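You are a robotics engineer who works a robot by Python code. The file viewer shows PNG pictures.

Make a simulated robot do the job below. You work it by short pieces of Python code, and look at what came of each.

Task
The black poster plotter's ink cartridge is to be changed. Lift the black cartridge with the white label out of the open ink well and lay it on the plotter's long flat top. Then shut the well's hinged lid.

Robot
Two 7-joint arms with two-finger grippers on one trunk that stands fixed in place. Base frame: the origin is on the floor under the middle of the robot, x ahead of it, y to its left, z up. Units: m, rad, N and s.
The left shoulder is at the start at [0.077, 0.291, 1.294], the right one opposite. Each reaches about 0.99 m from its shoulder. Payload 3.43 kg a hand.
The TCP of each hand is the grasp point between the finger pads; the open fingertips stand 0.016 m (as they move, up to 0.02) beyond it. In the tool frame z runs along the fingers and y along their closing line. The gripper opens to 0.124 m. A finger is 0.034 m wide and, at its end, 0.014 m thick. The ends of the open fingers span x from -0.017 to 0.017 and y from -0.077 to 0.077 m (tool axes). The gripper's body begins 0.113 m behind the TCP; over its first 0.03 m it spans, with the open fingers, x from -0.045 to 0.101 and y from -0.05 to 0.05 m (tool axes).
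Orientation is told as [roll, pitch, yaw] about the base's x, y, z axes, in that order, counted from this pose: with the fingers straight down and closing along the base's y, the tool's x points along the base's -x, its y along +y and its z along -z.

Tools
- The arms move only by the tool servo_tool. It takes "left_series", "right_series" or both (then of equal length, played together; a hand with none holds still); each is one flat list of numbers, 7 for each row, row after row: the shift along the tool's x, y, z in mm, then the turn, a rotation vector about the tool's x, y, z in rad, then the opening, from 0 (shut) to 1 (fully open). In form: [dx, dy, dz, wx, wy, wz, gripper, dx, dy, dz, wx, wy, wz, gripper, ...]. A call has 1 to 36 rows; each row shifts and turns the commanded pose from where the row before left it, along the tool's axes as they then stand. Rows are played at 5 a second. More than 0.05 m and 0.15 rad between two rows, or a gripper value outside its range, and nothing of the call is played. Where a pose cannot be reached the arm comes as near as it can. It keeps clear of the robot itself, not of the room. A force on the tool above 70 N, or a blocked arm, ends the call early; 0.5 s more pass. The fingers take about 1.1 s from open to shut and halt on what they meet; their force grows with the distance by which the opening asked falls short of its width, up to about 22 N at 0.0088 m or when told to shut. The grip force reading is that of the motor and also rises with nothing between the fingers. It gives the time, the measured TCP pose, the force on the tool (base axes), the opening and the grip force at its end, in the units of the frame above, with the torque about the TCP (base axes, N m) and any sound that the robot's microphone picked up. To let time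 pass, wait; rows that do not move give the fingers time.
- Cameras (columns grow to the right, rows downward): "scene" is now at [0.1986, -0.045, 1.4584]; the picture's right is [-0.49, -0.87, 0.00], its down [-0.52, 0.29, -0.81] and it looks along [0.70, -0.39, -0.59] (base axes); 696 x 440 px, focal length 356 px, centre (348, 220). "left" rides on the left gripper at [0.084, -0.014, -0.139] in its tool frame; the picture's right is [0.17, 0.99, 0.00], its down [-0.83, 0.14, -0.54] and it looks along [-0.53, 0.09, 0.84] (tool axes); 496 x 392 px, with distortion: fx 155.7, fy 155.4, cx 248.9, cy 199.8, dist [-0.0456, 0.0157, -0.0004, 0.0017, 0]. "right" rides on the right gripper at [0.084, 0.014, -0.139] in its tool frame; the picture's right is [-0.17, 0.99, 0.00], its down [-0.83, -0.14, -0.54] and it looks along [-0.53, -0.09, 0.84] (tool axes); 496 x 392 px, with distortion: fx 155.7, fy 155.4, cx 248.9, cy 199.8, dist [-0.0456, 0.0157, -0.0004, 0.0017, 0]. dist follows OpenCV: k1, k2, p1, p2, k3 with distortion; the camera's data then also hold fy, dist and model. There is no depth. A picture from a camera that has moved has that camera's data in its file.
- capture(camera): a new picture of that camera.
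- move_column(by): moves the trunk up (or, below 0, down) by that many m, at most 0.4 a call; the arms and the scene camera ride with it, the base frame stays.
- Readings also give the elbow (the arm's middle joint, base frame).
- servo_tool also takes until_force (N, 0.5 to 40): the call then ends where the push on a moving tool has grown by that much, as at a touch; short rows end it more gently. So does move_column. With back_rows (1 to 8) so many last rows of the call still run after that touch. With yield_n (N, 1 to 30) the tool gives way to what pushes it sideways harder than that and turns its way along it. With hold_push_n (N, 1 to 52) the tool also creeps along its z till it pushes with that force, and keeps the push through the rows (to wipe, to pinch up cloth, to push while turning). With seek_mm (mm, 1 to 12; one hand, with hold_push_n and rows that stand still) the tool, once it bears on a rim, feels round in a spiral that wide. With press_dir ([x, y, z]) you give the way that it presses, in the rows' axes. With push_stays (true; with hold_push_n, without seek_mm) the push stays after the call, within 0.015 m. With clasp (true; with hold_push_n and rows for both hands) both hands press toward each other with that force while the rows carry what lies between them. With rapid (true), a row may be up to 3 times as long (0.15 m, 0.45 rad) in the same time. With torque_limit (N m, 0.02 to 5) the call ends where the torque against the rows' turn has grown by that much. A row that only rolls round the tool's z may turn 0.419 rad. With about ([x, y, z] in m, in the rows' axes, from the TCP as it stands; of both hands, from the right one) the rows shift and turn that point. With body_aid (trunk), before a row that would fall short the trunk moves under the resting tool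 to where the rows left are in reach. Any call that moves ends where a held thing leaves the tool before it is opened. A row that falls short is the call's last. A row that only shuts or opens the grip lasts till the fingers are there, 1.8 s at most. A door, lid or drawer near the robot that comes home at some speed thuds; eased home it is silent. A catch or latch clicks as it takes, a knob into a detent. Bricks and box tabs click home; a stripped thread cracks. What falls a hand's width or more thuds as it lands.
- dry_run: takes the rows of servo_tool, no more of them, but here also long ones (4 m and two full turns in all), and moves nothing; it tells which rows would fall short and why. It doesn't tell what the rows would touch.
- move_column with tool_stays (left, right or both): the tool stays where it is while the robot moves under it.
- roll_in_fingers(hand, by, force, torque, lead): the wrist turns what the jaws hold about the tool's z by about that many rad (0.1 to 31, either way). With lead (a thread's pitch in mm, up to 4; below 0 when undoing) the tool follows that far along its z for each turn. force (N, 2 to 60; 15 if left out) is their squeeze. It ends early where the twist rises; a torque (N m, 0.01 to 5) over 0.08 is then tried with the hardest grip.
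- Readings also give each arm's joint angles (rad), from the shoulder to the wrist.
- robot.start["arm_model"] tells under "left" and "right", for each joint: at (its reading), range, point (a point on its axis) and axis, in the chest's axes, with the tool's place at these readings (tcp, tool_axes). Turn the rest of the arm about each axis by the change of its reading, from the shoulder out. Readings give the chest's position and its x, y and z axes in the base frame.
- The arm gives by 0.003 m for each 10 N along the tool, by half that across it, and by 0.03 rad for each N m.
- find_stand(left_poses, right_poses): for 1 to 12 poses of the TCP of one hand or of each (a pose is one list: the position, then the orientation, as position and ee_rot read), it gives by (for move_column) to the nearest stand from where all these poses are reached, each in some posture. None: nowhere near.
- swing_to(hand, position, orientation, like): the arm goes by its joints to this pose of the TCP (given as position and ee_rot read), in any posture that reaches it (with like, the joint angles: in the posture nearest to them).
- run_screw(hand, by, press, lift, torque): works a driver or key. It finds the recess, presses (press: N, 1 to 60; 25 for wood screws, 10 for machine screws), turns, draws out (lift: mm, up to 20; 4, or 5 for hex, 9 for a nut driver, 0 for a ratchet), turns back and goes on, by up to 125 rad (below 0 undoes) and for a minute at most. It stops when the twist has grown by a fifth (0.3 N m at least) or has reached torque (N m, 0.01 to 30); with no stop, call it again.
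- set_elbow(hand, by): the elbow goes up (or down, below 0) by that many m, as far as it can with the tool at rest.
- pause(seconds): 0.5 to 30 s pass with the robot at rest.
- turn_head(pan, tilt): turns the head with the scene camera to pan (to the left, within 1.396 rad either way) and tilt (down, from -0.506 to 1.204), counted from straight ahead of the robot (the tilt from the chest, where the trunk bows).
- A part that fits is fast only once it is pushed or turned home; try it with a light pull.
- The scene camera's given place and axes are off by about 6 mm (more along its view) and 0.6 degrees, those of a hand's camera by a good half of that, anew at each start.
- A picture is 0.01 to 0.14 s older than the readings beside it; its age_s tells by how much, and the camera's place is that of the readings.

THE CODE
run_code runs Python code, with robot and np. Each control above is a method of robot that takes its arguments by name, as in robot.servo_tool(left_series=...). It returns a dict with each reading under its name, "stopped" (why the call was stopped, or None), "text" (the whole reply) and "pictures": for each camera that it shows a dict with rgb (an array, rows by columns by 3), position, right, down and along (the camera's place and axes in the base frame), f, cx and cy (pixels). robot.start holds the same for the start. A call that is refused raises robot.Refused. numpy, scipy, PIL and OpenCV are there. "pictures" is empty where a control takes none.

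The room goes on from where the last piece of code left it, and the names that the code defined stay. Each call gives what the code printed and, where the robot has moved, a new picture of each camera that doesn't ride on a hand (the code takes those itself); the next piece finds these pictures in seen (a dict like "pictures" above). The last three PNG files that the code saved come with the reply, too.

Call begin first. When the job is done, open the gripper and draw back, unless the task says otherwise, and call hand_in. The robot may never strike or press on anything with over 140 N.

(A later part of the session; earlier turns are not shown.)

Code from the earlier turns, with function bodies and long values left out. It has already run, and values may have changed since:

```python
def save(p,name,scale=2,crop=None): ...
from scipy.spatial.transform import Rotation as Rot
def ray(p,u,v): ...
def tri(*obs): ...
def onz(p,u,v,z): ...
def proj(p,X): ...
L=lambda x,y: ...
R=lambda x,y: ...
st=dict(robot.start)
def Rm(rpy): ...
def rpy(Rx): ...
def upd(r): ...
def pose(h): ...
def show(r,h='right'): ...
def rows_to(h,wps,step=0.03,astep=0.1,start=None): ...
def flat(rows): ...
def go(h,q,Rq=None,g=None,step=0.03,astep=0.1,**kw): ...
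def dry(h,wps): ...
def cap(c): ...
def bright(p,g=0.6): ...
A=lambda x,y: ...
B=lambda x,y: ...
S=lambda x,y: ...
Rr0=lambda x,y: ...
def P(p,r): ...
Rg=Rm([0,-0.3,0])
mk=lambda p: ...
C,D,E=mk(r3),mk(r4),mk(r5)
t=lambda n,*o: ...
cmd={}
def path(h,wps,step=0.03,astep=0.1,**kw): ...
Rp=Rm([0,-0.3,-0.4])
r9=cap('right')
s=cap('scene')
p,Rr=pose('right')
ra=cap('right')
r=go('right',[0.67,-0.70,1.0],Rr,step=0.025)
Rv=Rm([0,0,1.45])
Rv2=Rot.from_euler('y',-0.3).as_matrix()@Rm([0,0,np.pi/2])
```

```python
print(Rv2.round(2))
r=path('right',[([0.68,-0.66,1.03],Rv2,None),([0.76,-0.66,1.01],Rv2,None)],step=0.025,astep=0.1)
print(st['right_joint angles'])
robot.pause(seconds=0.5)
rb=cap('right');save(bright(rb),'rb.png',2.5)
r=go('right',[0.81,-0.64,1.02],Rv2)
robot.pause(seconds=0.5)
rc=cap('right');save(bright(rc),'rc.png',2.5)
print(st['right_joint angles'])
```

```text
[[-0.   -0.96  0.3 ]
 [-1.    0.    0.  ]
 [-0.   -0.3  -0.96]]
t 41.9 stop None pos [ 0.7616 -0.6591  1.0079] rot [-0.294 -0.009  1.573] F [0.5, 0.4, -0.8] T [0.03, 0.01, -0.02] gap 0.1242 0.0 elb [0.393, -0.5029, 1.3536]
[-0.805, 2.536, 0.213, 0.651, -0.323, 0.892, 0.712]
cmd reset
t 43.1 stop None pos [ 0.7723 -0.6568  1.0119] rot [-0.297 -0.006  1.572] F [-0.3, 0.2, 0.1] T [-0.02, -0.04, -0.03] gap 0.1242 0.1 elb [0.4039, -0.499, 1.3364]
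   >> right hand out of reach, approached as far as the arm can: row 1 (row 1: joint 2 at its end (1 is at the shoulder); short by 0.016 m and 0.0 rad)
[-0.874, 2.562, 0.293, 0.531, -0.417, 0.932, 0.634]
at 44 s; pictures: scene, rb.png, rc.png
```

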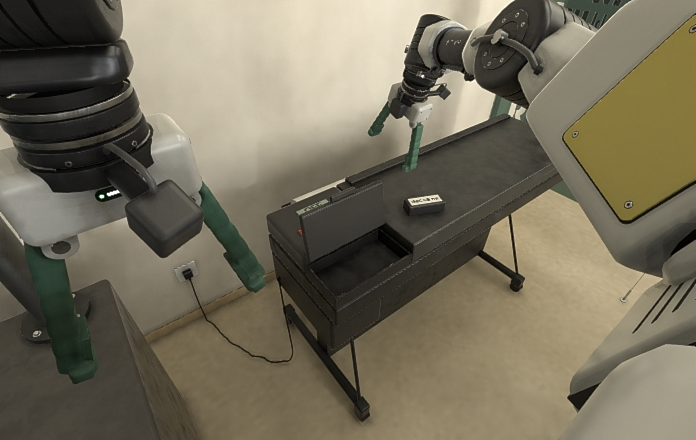

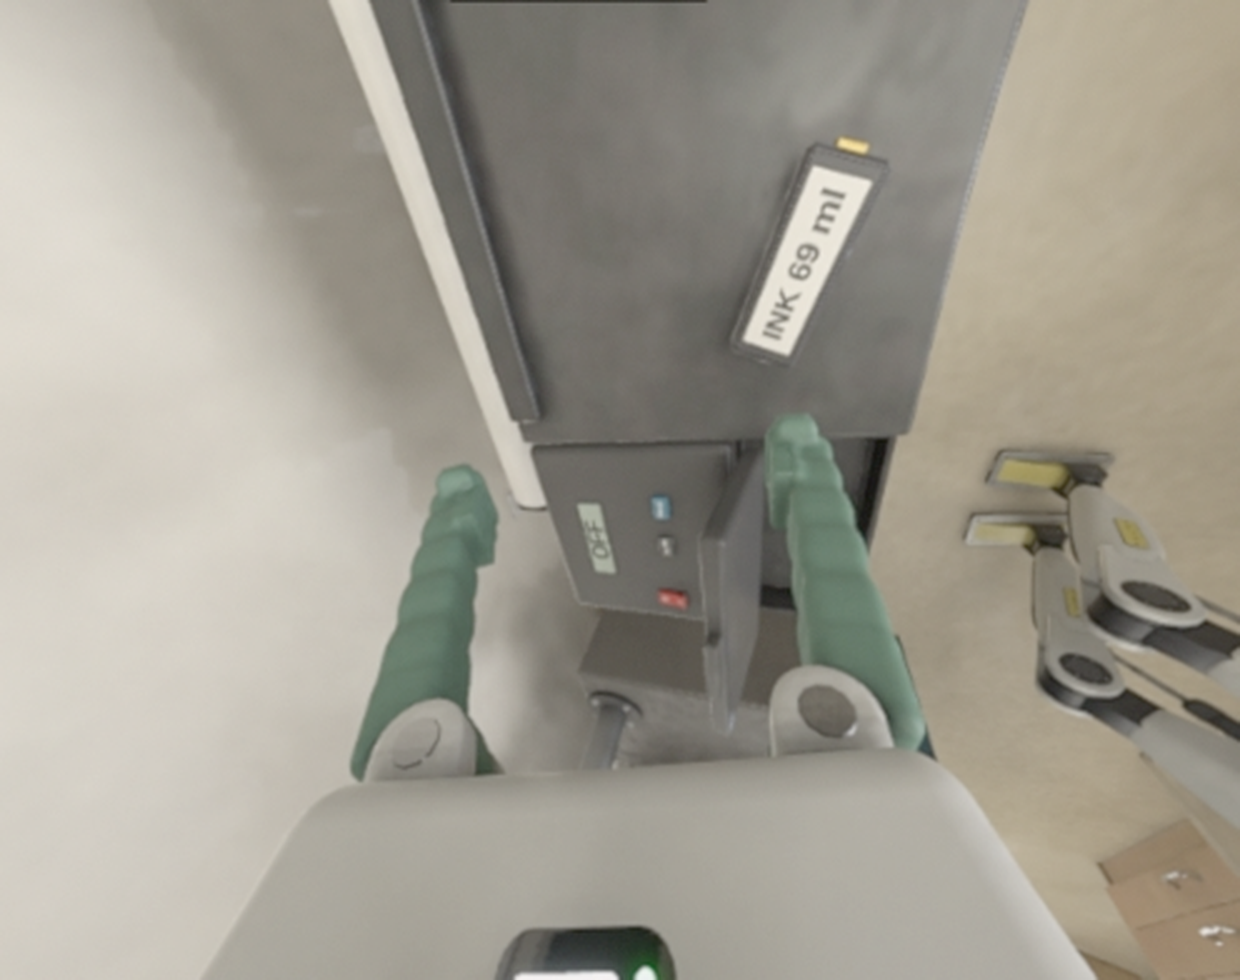

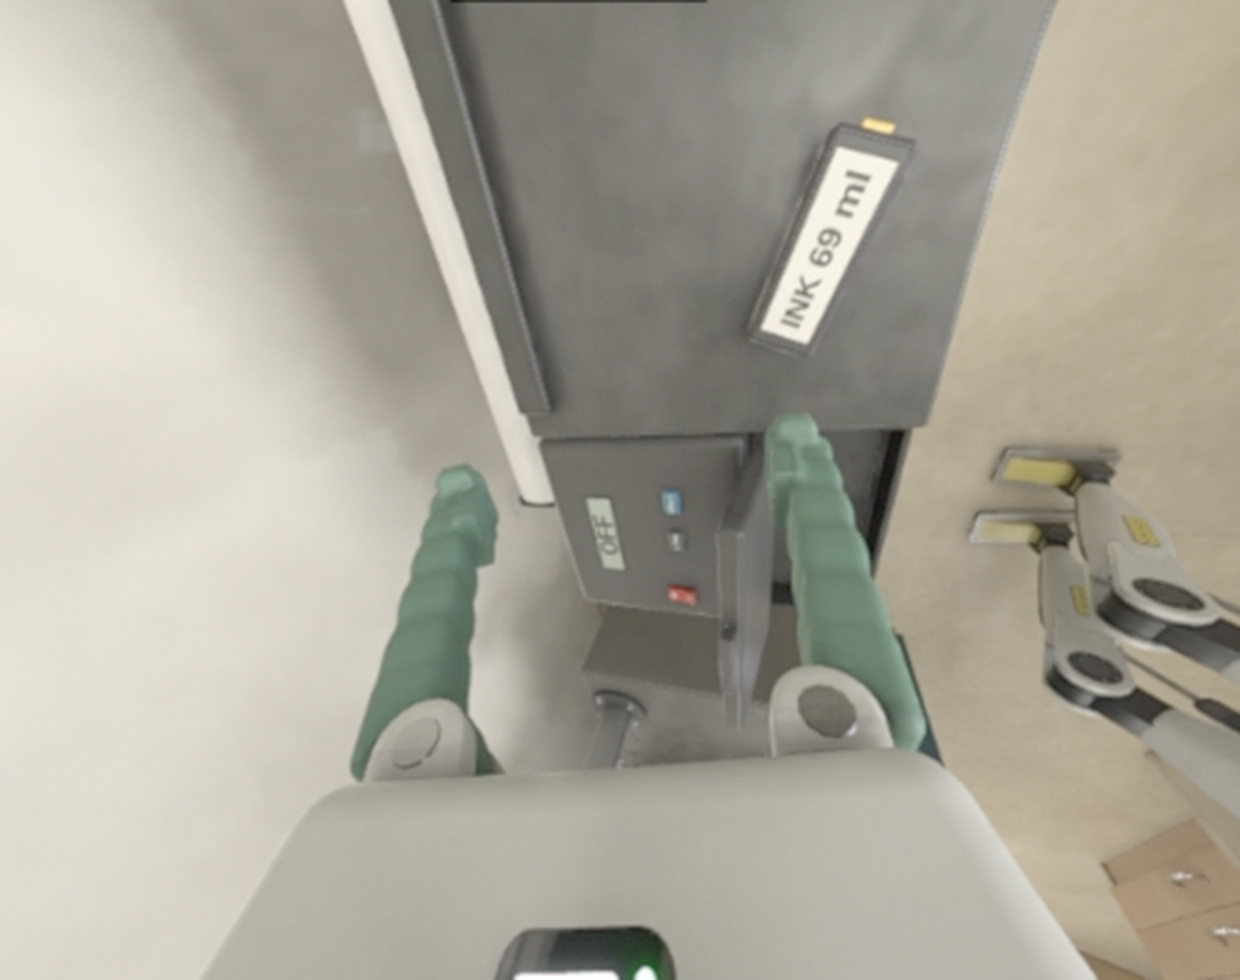

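```python
Bv=lambda x,y:(rb,x/2.5-.5,y/2.5-.5)
t('lid top right inner',B(155,852),Rr0(305,857),C(374,718),Bv(722,542))
print('lid top right outer',ray(*Bv(702,540)),onz(*Bv(702,540),0.95),onz(*Bv(722,542),0.952))
print('panel front edge',onz(*Bv(730,450),0.822),'buttons',[onz(*Bv(*q),0.828) for q in ((660,508),(667,545),(673,598))])
print('top corner',onz(*Bv(910,433),0.824))
print('cart',[onz(*Bv(*q),0.858) for q in ((810,148),(888,163),(733,345),(790,362))])
def Rt(th): return Rot.from_euler('y',-th).as_matrix()@Rm([0,0,np.pi/2])
H=np.array([0.728,-0.471,0.818])
def arc(phi,rad): return H+rad*np.array([-np.sin(np.radians(phi)),0,np.cos(np.radians(phi))])
wps=[([0.70,-0.60,1.02],Rt(0.3),None),([0.71,-0.471,1.01],Rt(0.3),None),(arc(0,0.128),Rt(0.3),None)]
for ph,th in ((20,25),(40,40),(60,50),(75,58),(88,62)):
    wps.append((arc(ph,0.13),Rt(np.radians(th)),None))
dry('right',wps)
```

```text
lid top right inner (array([ 0.7274, -0.5887,  0.9498]), [0.0013, 0.0004, 0.0013, 0.001])
lid top right outer (array([ 0.7064, -0.7468,  1.1356]), array([ 0.13504383,  0.63755511, -0.75847653])) [ 0.7394 -0.5908  0.95  ] [ 0.7272 -0.5918  0.952 ]
panel front edge [ 0.7321 -0.5869  0.822 ] buttons [array([ 0.8005, -0.5267,  0.828 ]), array([ 0.7986, -0.4786,  0.828 ]), array([ 0.8002, -0.3965,  0.828 ])]
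top corner [ 0.6006 -0.6     0.824 ]
cart [array([ 0.6855, -0.7767,  0.858 ]), array([ 0.6492, -0.7634,  0.858 ]), array([ 0.7254, -0.6831,  0.858 ]), array([ 0.6895, -0.6689,  0.858 ])]
every row is in reach
at 44 s; pictures: scene
```

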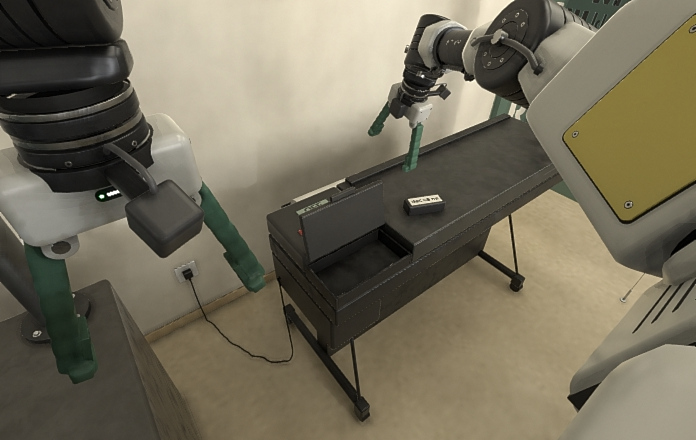

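```python
r=path('right',[([0.72,-0.60,1.03],Rt(0.3),0.5),([0.712,-0.471,1.02],Rt(0.3),0.5),([0.716,-0.471,0.995],Rt(0.3),0.5)],step=0.02)
r=upd(robot.pause(seconds=0.5));show(r);print(st['right_joint angles'])
rd=cap('right');save(bright(rd),'rb.png',4,(120,90,400,330))
s=cap('scene');save(bright(s),'s.png',6,(270,130,430,290))
```

```text
t 46.6 stop None pos [ 0.7145 -0.4706  0.9969] rot [-0.299 -0.002  1.57 ] F [-0.1, 0.1, 0.5] T [0.01, -0.01, 0.0] gap 0.0617 0.0 elb [0.3617, -0.5178, 1.411]
t 47.1 stop None pos [ 0.7142 -0.4702  0.9967] rot [-3.020e-01 -1.000e-03  1.569e+00] F [1.1, 0.6, -0.1] T [-0.02, 0.0, 0.02] gap 0.0617 0.1 elb [0.3611, -0.5205, 1.4134]
[-0.592, 2.456, 0.606, 1.391, -0.754, 0.283, 0.754]
at 47 s; pictures: scene, rb.png, s.png
```

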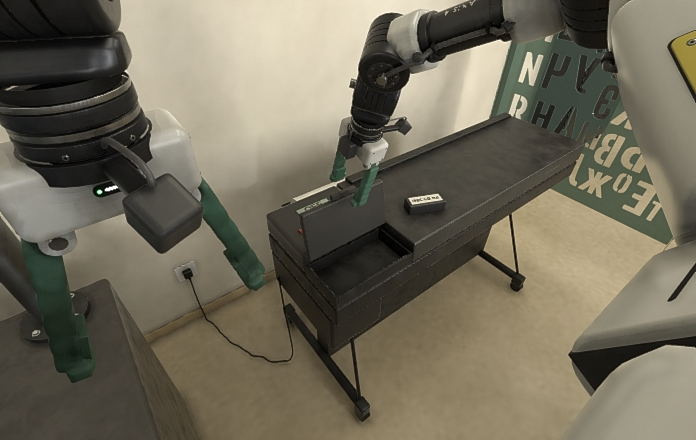

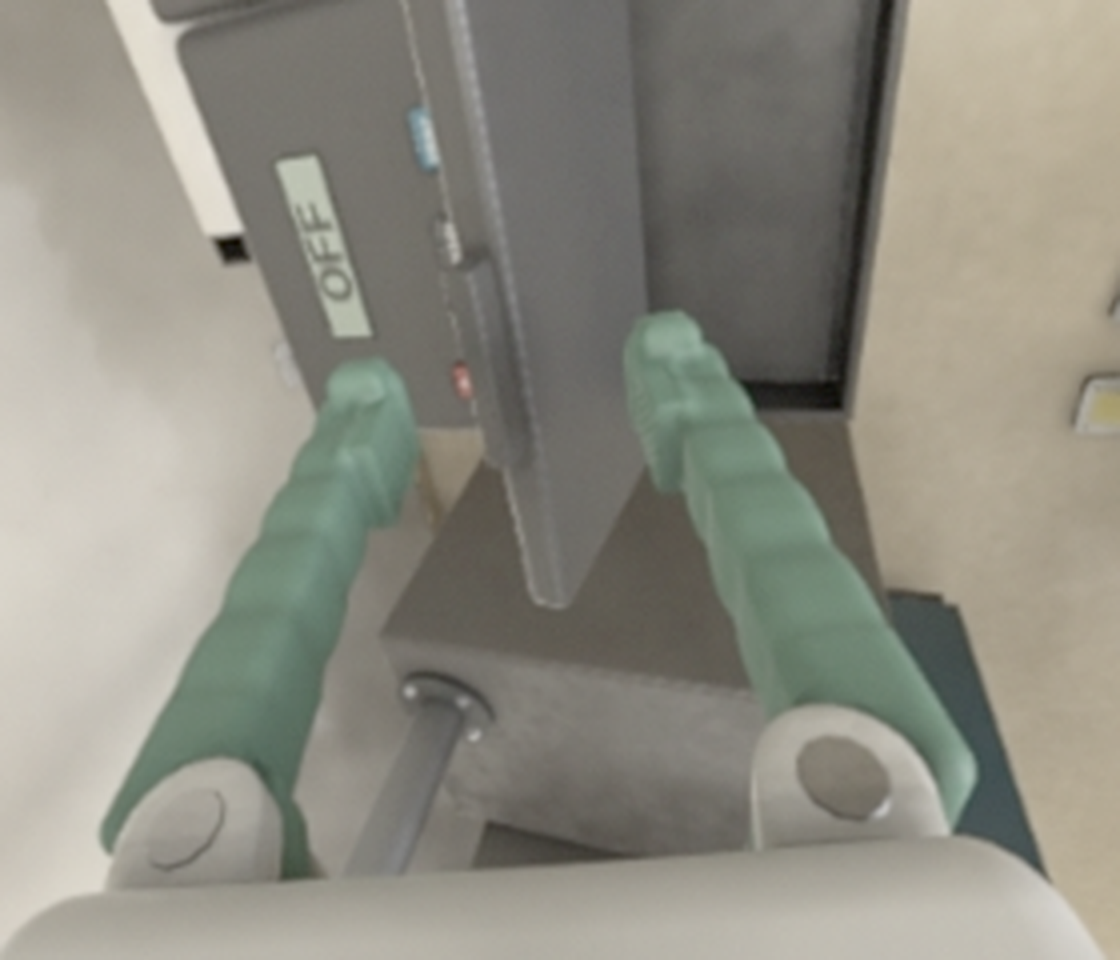

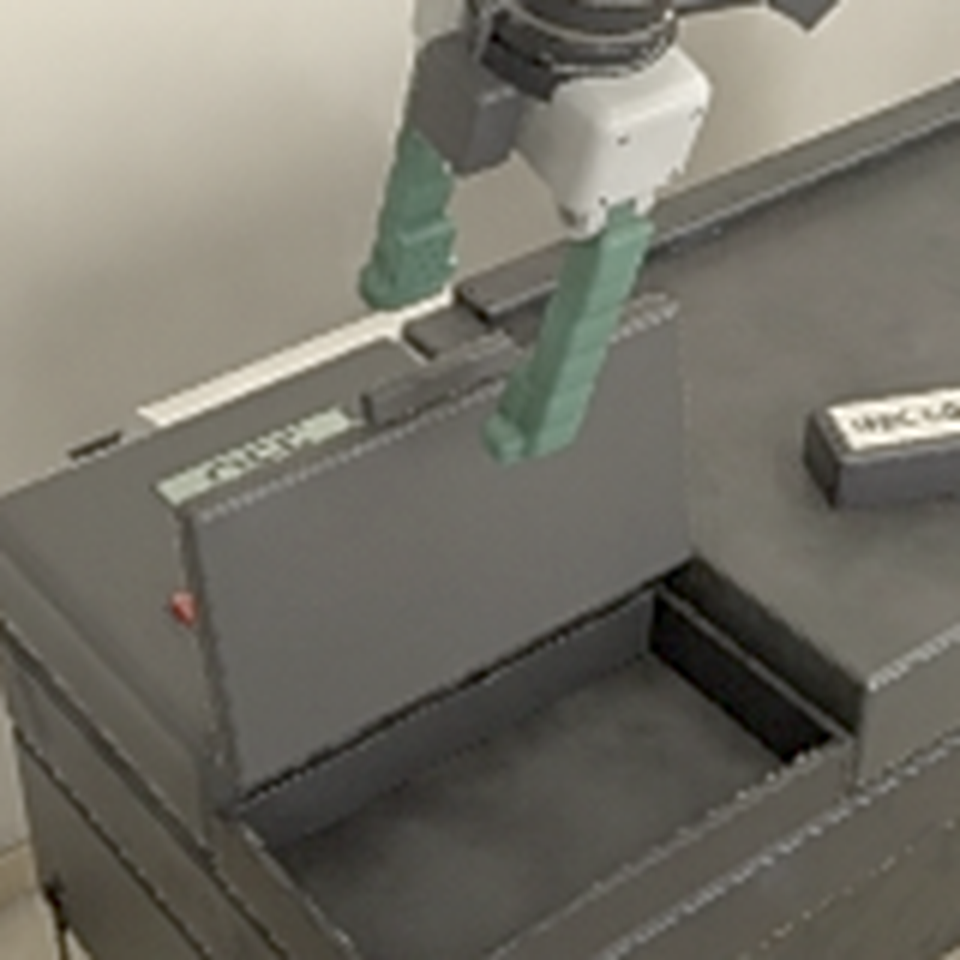

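```python
r=go('right',[0.731,-0.471,0.946],Rt(0.3),0.5,step=0.006,until_force=4)
if not r['stopped']:
    r=path('right',[([0.731,-0.471,0.946],Rt(0.3),0.36)]*2)
    re=cap('right');save(bright(re),'ra.png',3,(120,90,400,330))
    r=path('right',[(arc(ph,0.128),Rt(np.radians(th)),None) for ph,th in ((0,17),(5,18),(10,20),(15,22),(20,25))],step=0.005,until_force=8)
    r=upd(robot.pause(seconds=1));show(r)
rd=cap('right');save(bright(rd),'rb.png',3,(120,90,400,330))
s=cap('scene');save(bright(s),'s.png',6,(270,150,430,310))
```

```text
t 49.6 stop None pos [ 0.7286 -0.4705  0.9475] rot [-0.302 -0.003  1.569] F [-0.3, -0.2, 0.3] T [-0.02, -0.01, -0.01] gap 0.0617 0.0 elb [0.3807, -0.5065, 1.3832]
t 50.3 stop None pos [ 0.7287 -0.4705  0.9475] rot [-0.302 -0.003  1.569] F [-0.7, -0.9, -0.5] T [0.02, -0.01, -0.01] gap 0.0444 0.1 elb [0.3807, -0.5065, 1.3832]
t 53.4 stop None pos [ 0.6835 -0.4697  0.9374] rot [-0.439  0.     1.57 ] F [-0.3, -0.1, 0.3] T [-0.02, -0.03, 0.01] gap 0.0444 0.1 elb [0.3354, -0.5634, 1.3855]
t 54.4 stop None pos [ 0.6845 -0.4702  0.9392] rot [-0.439  0.     1.57 ] F [0.1, -1.1, -0.3] T [0.01, -0.02, -0.03] gap 0.0444 0.1 elb [0.3354, -0.5634, 1.3855]
at 54 s; pictures: scene, ra.png, rb.png, s.png
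```

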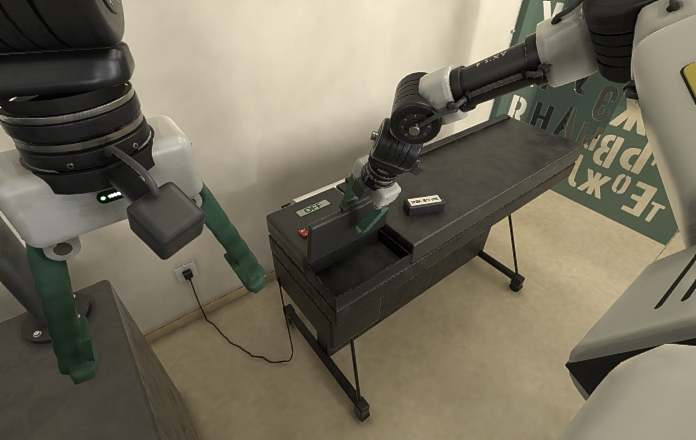

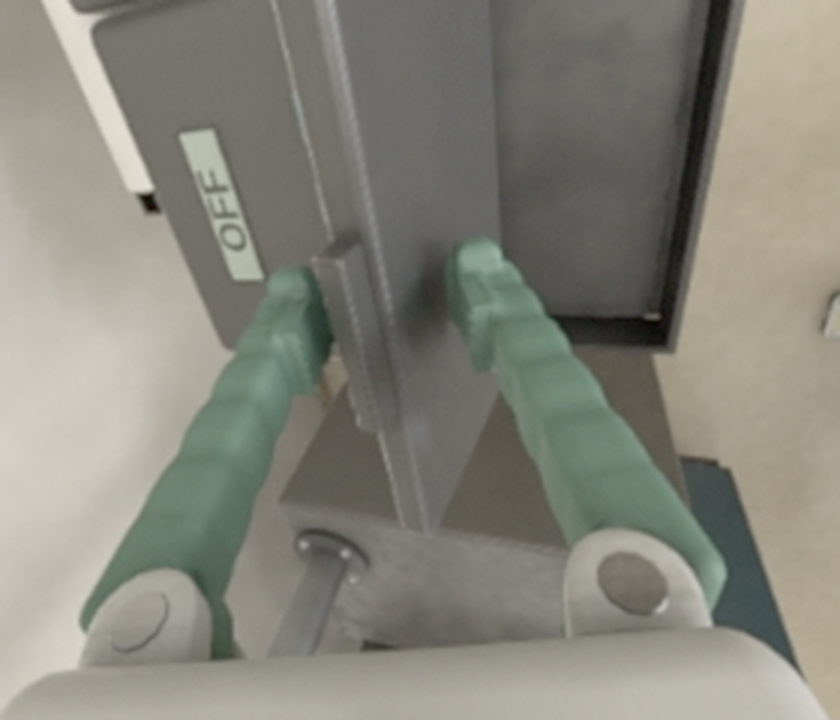

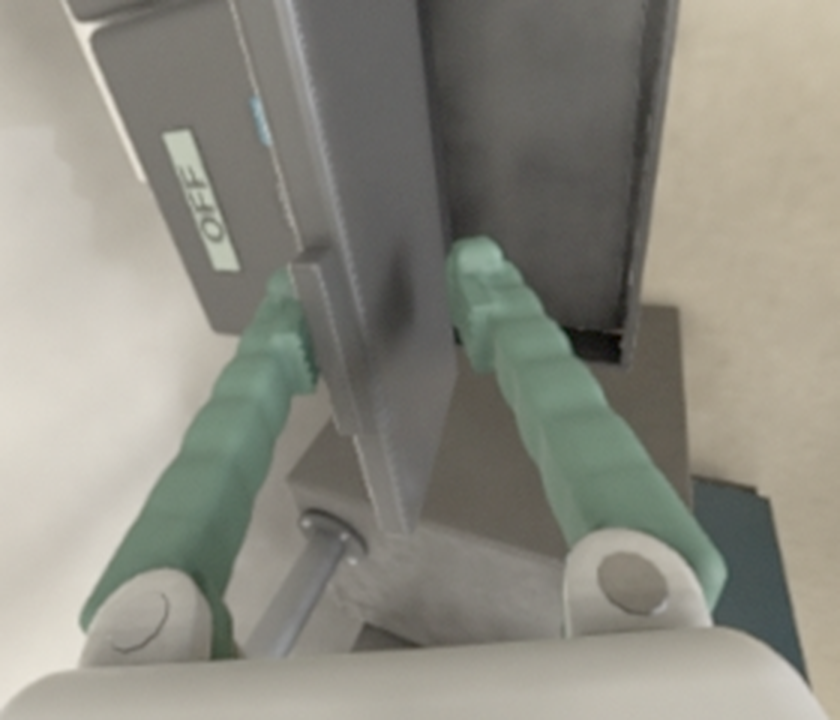

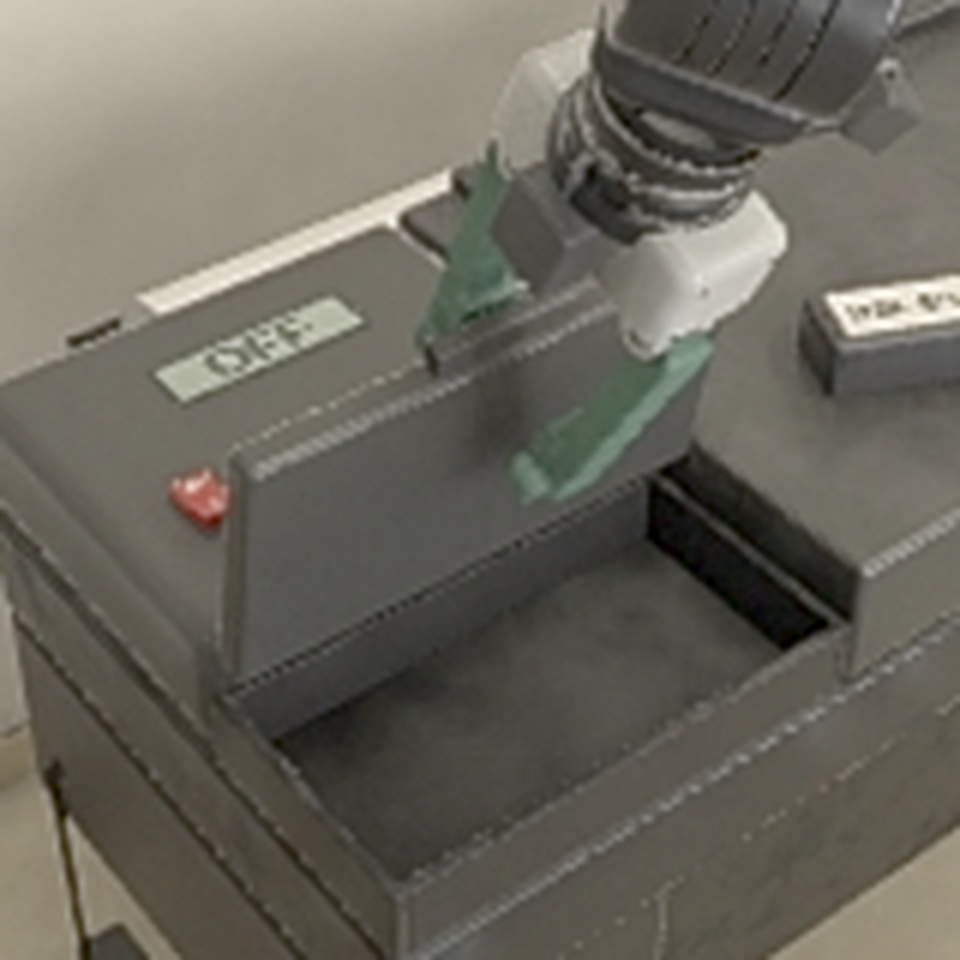

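```python
r=path('right',[(arc(ph,0.128),Rt(np.radians(th)),None) for ph,th in ((25,28),(30,32),(35,36),(40,40),(45,43),(50,46),(55,49))],step=0.005,until_force=8)
r=upd(robot.pause(seconds=1));show(r)
rd=cap('right');save(bright(rd),'rb.png',2.5)
s=cap('scene');save(bright(s),'s.png',6,(270,170,430,330))
```

```text
t 59.1 stop None pos [ 0.6207 -0.47    0.8917] rot [-0.854  0.006  1.569] F [-0.5, 0.5, 0.1] T [0.0, -0.03, 0.02] gap 0.0444 0.0 elb [0.2586, -0.6351, 1.3134]
t 60.1 stop None pos [ 0.6207 -0.47    0.8917] rot [-0.854  0.004  1.569] F [0.4, -0.2, 0.0] T [-0.02, 0.0, 0.0] gap 0.0444 0.1 elb [0.2586, -0.6351, 1.3134]
at 60 s; pictures: scene, rb.png, s.png
```

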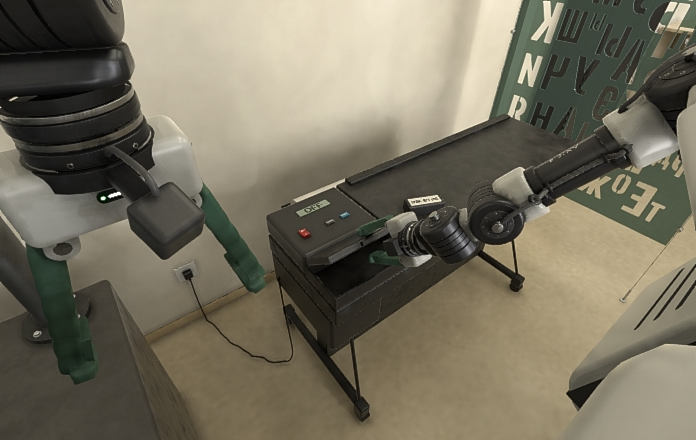

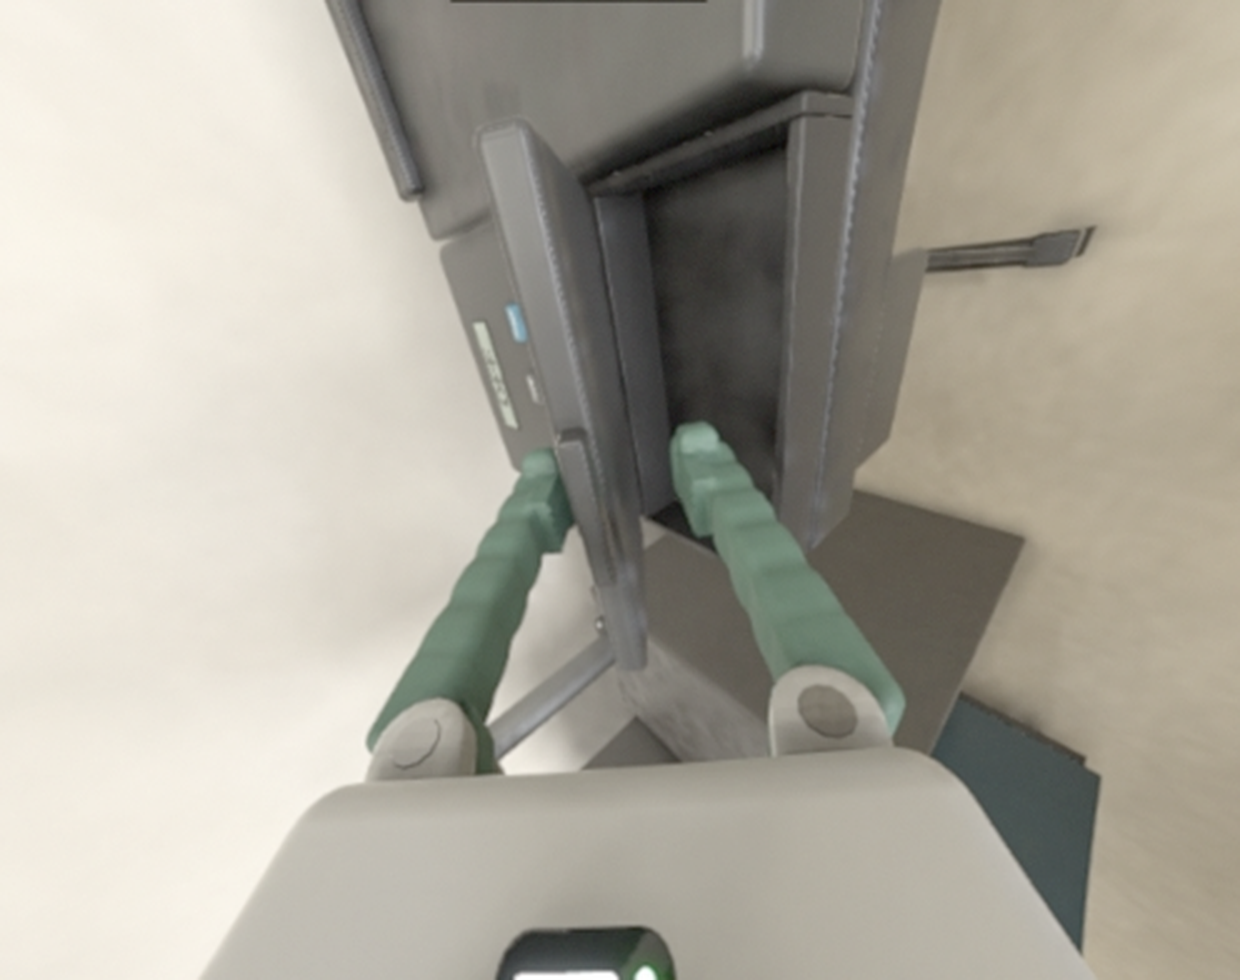

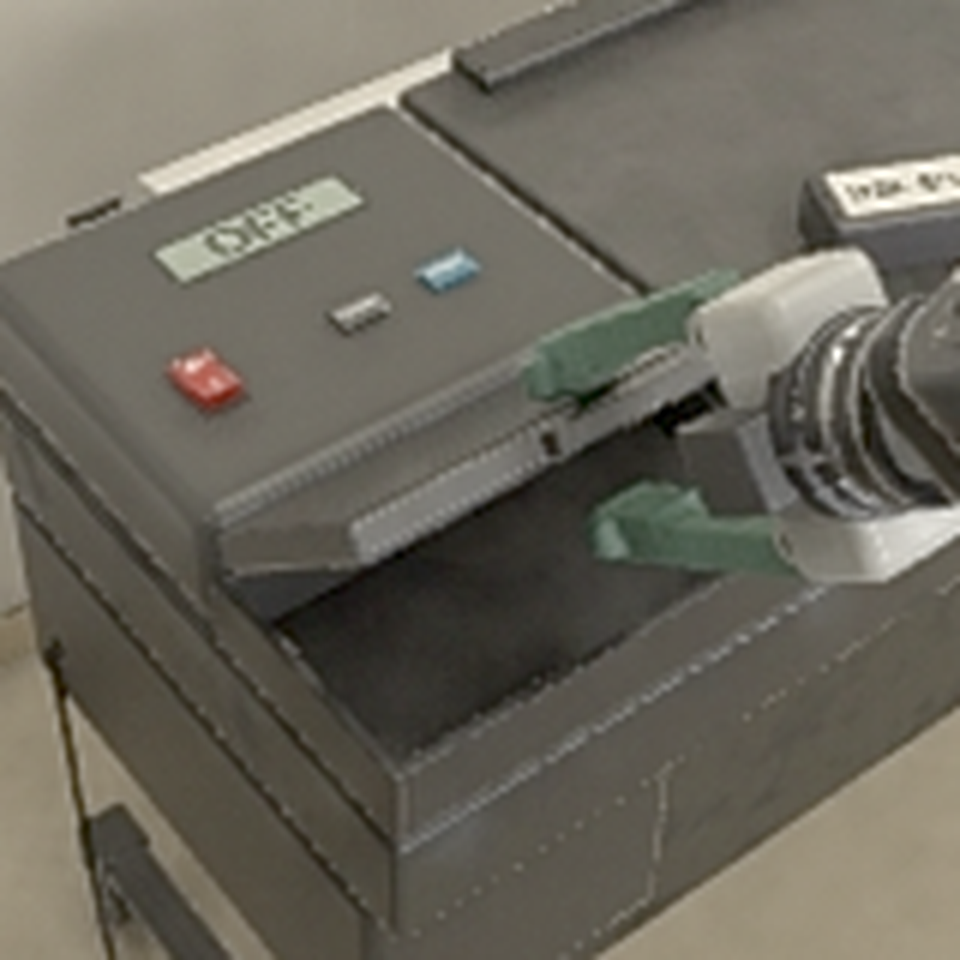

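```python
r=path('right',[(arc(ph,0.13),Rt(np.radians(th)),None) for ph,th in ((60,51),(65,53),(70,55),(75,57))],step=0.005,until_force=6)
r=upd(robot.pause(seconds=1));show(r)
rd=cap('right');save(bright(rd),'rb.png',2.5)
s=cap('scene');save(bright(s),'s.png',6,(270,170,430,330))
```

```text
t 62.9 stop None pos [ 0.6017 -0.4695  0.8525] rot [-9.910e-01 -1.000e-03  1.568e+00] F [-0.6, 0.1, -0.5] T [-0.02, 0.0, -0.04] gap 0.0444 0.1 elb [0.2817, -0.6173, 1.2759]
t 63.9 stop None pos [ 0.6017 -0.4694  0.8526] rot [-9.910e-01  1.000e-03  1.568e+00] F [-0.7, 0.3, -0.8] T [0.03, -0.01, 0.01] gap 0.0444 0.0 elb [0.2817, -0.6173, 1.2759]
at 64 s; pictures: scene, rb.png, s.png
```

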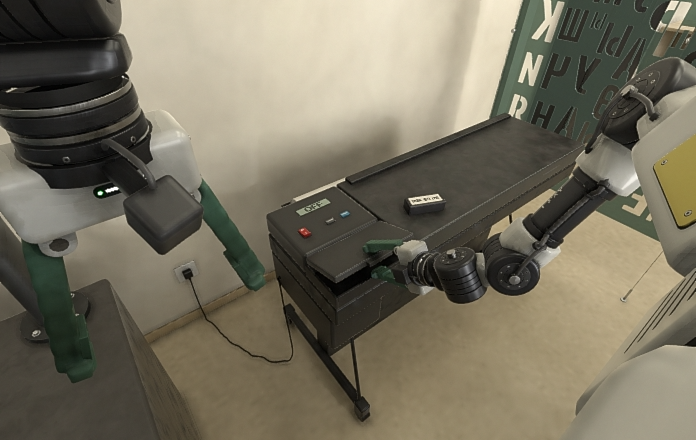

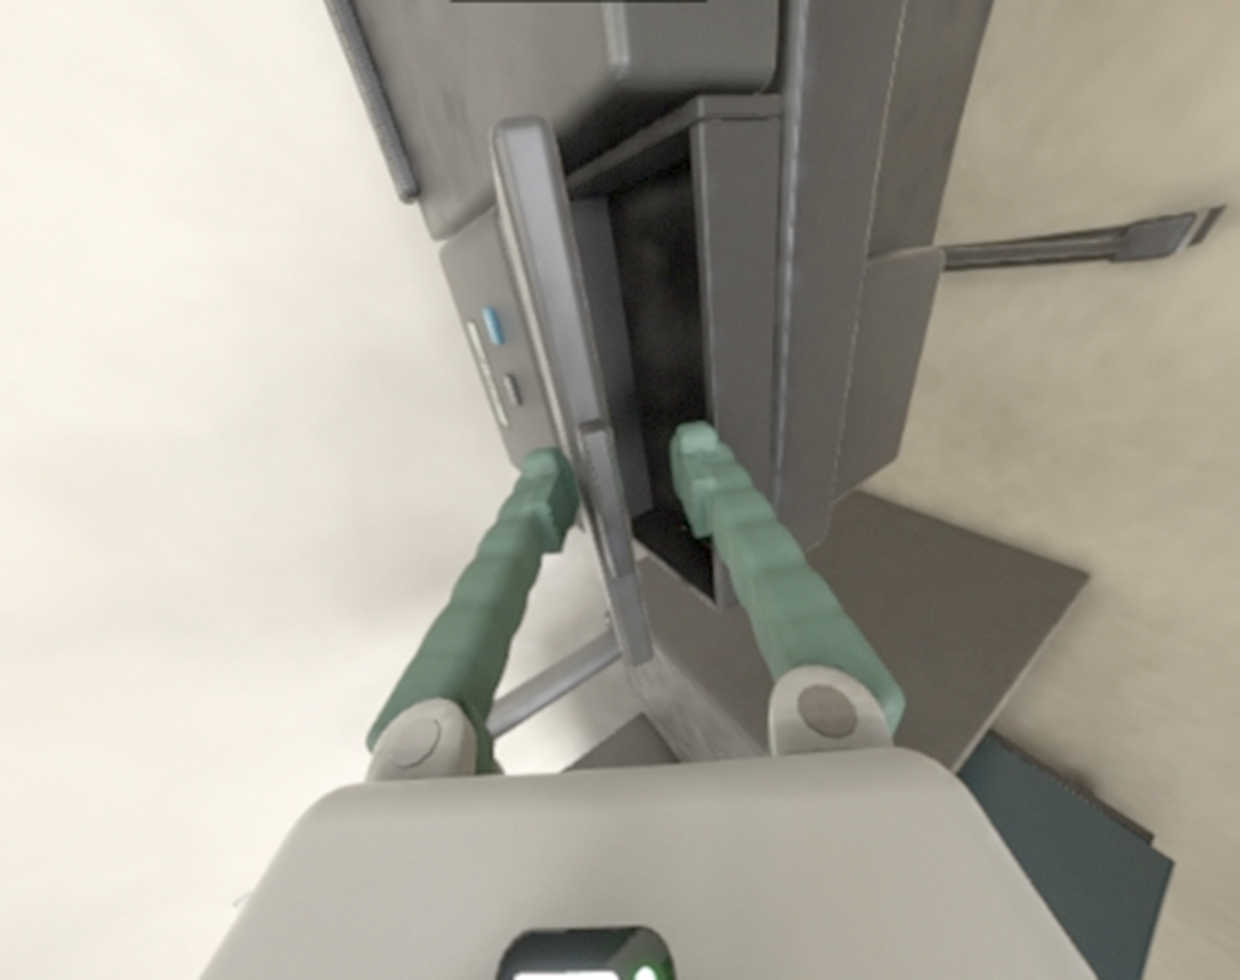

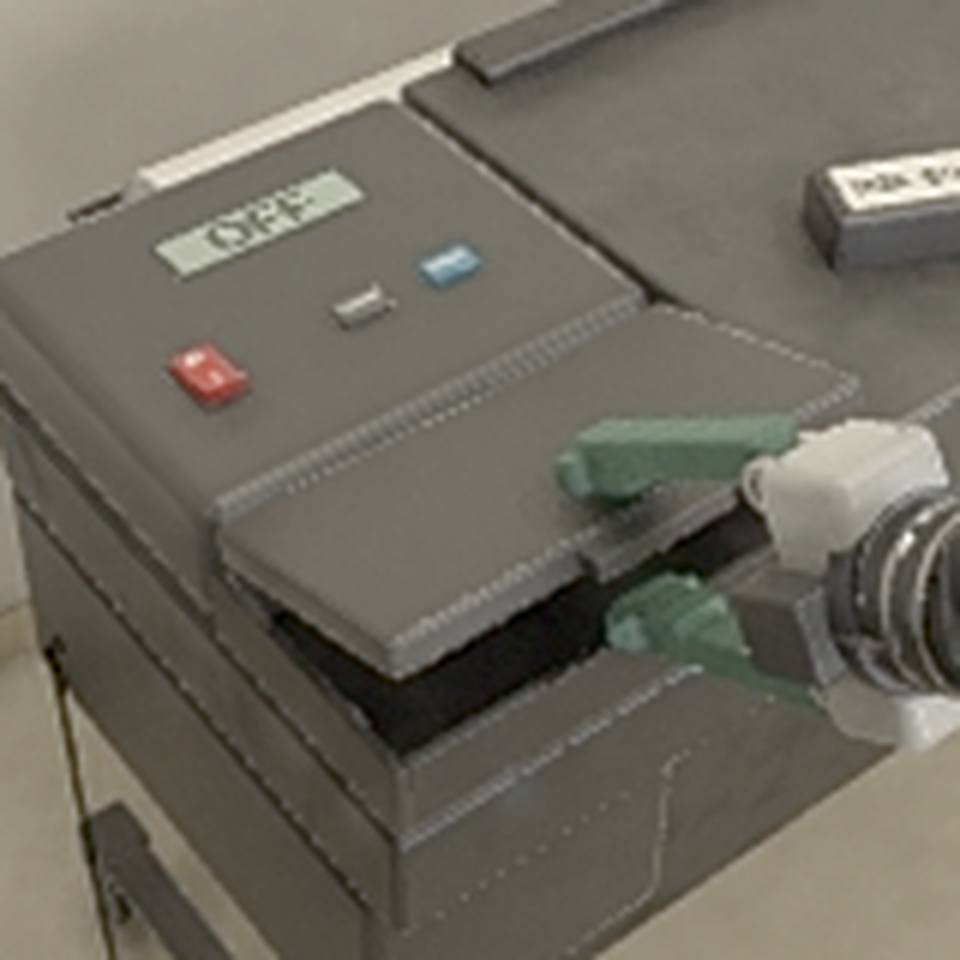

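```python
p,Rr=cmd['right'] or pose('right')
r=go('right',p-Rr[:,2]*0.06,Rr,step=0.01)
q=p-Rr[:,2]*0.06
r=path('right',[(q+[0,0,0.04],Rt(0.8),0.0),([0.61,-0.471,0.93],Rt(0.45),0.0),([0.622,-0.471,0.905],Rt(0.45),0.0)],step=0.015,astep=0.07)
r=upd(robot.pause(seconds=0.5));show(r)
dry('right',[([0.616,-0.471,0.81],Rt(0.45),0.0)])
rd=cap('right');save(bright(rd),'rb.png',2.5)
s=cap('scene');save(bright(s),'s.png',6,(270,170,430,330))
```

```text
t 65.4 stop None pos [ 0.5517 -0.47    0.8846] rot [-9.910e-01  1.000e-03  1.568e+00] F [-1.1, 0.3, 0.3] T [0.03, -0.02, 0.01] gap 0.0444 0.1 elb [0.2278, -0.644, 1.285]
t 67.8 stop None pos [ 0.6224 -0.4694  0.905 ] rot [-4.520e-01  1.000e-03  1.564e+00] F [-0.1, 0.8, 0.8] T [-0.02, 0.04, -0.03] gap 0.0001 16.3 elb [0.3233, -0.5675, 1.4071]
t 68.3 stop None pos [ 0.6221 -0.4696  0.905 ] rot [-4.520e-01  1.000e-03  1.564e+00] F [-0.2, 0.0, -0.1] T [-0.03, 0.02, 0.04] gap 0.0001 15.9 elb [0.3215, -0.567, 1.4055]
every row is in reach
at 68 s; pictures: scene, rb.png, s.png
```

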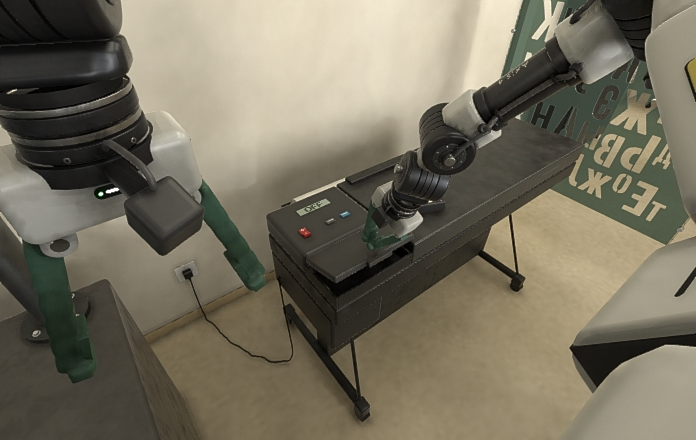

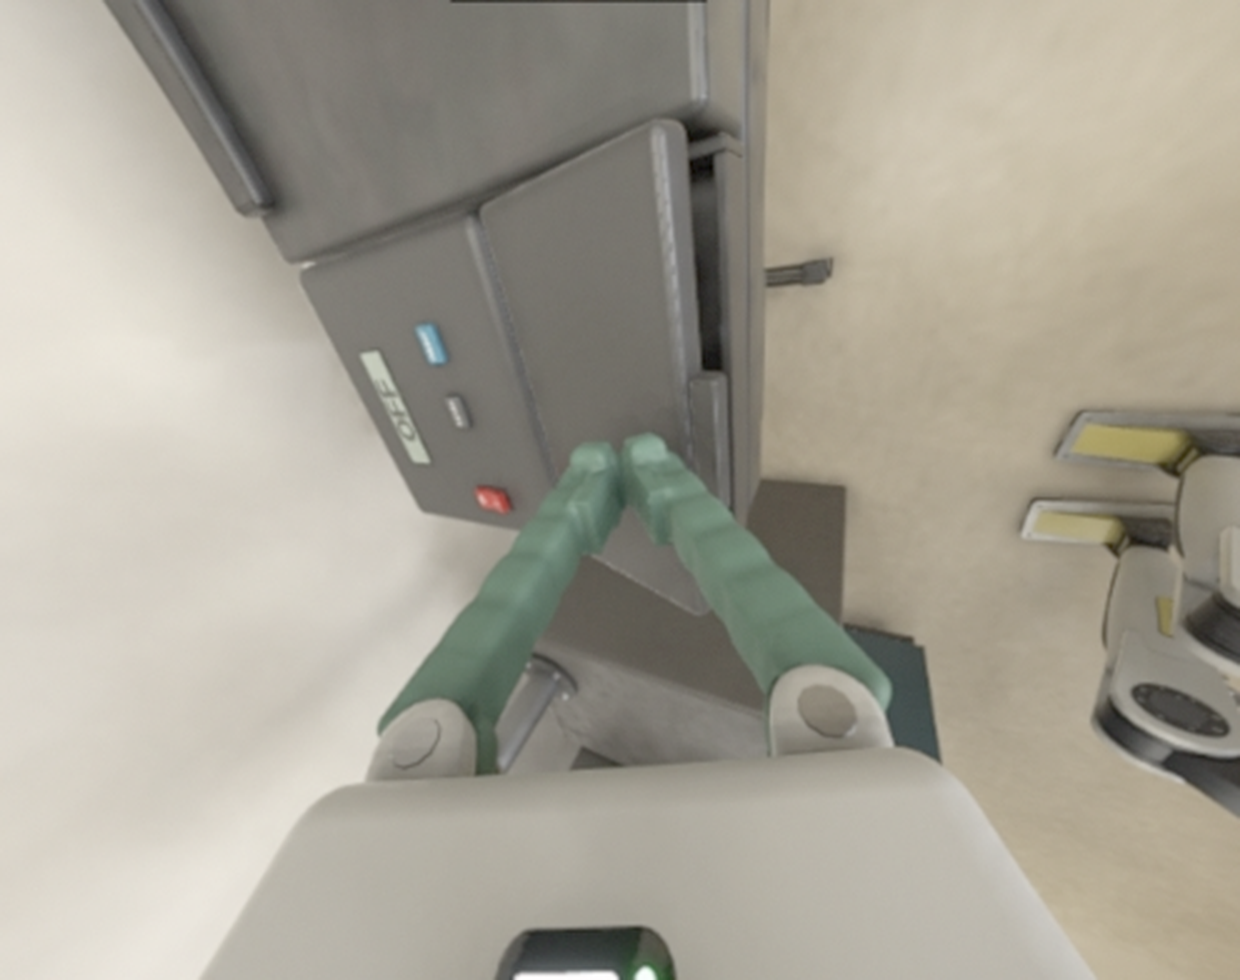

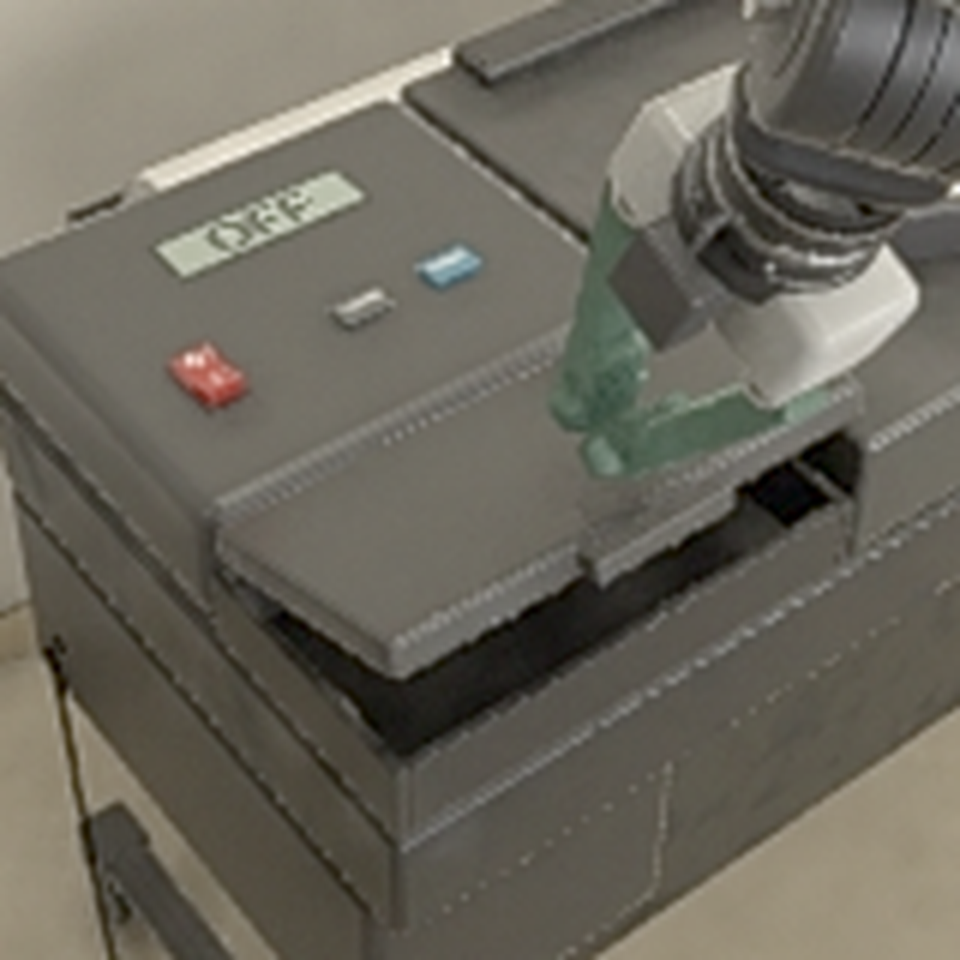

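```python
r=go('right',[0.618,-0.471,0.81],Rt(0.45),0.0,step=0.003,until_force=6)
print(r['text'])
r=upd(robot.pause(seconds=0.6));show(r)
rd=cap('right');save(bright(rd),'rb.png',2.5)
s=cap('scene');save(bright(s),'s.png',6,(270,170,430,330))
```

```text
cmd reset
t 73.1 stop stopped in row 22 (right hand): the force on the tool changed by as much as was asked; the commanded pose now lies on the row's line, as far along as the tool got pos [ 0.6185 -0.4712  0.8477] rot [-4.520e-01  1.000e-03  1.564e+00] F [0.6, -0.5, 0.2] T [0.02, 0.02, -0.02] gap 0.0001 15.6 elb [0.3453, -0.5643, 1.3646]
   >> heard: thud
time: 73.1
left_position: [0.4287, -0.0567, 1.1943]
left_ee_rot: [-0.001, 0.0, -0.001]
left_force: [0.2, -1.0, -0.7]
left_torque: [-0.03, -0.03, 0.0]
left_finger_gap: 0.124
left_finger_force: 0.1
left_joint angles: [2.936, -0.101, -1.906, 1.712, -0.976, 0.805, -2.8]
left_elbow: [0.3296, 0.2209, 1.5825]
right_position: [0.6185, -0.4712, 0.8477]
right_ee_rot: [-0.452, 0.001, 1.564]
right_force: [0.6, -0.5, 0.2]
right_torque: [0.02, 0.02, -0.02]
right_finger_gap: 0.0001
right_finger_force: 15.6
right_joint angles: [-0.714, 2.335, 0.351, 1.756, -0.304, -0.232, 0.822]
right_elbow: [0.3453, -0.5643, 1.3646]
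right joints allow a turn about the tool's z of: [2.443, -4.014]
trunk travel left (down, up): [-0.449, 0.142]
chest position: [0.0589, 0.0001, 1.3025]
chest axes: [[0.8862, 0.0, -0.4633], [0.0, 1.0, -0.0001], [0.4633, 0.0001, 0.8862]]
head pan, tilt: [-0.649, 0.7]
heard: thud
stopped in row 22 (right hand): the force on the tool changed by as much as was asked; the commanded pose now lies on the row's line, as far along as the tool got
t 73.7 stop None pos [ 0.6186 -0.4712  0.8477] rot [-4.520e-01  1.000e-03  1.564e+00] F [0.0, 0.9, 0.8] T [0.01, 0.01, 0.0] gap 0.0001 16.8 elb [0.3453, -0.5643, 1.3646]
at 74 s; pictures: scene, rb.png, s.png
```

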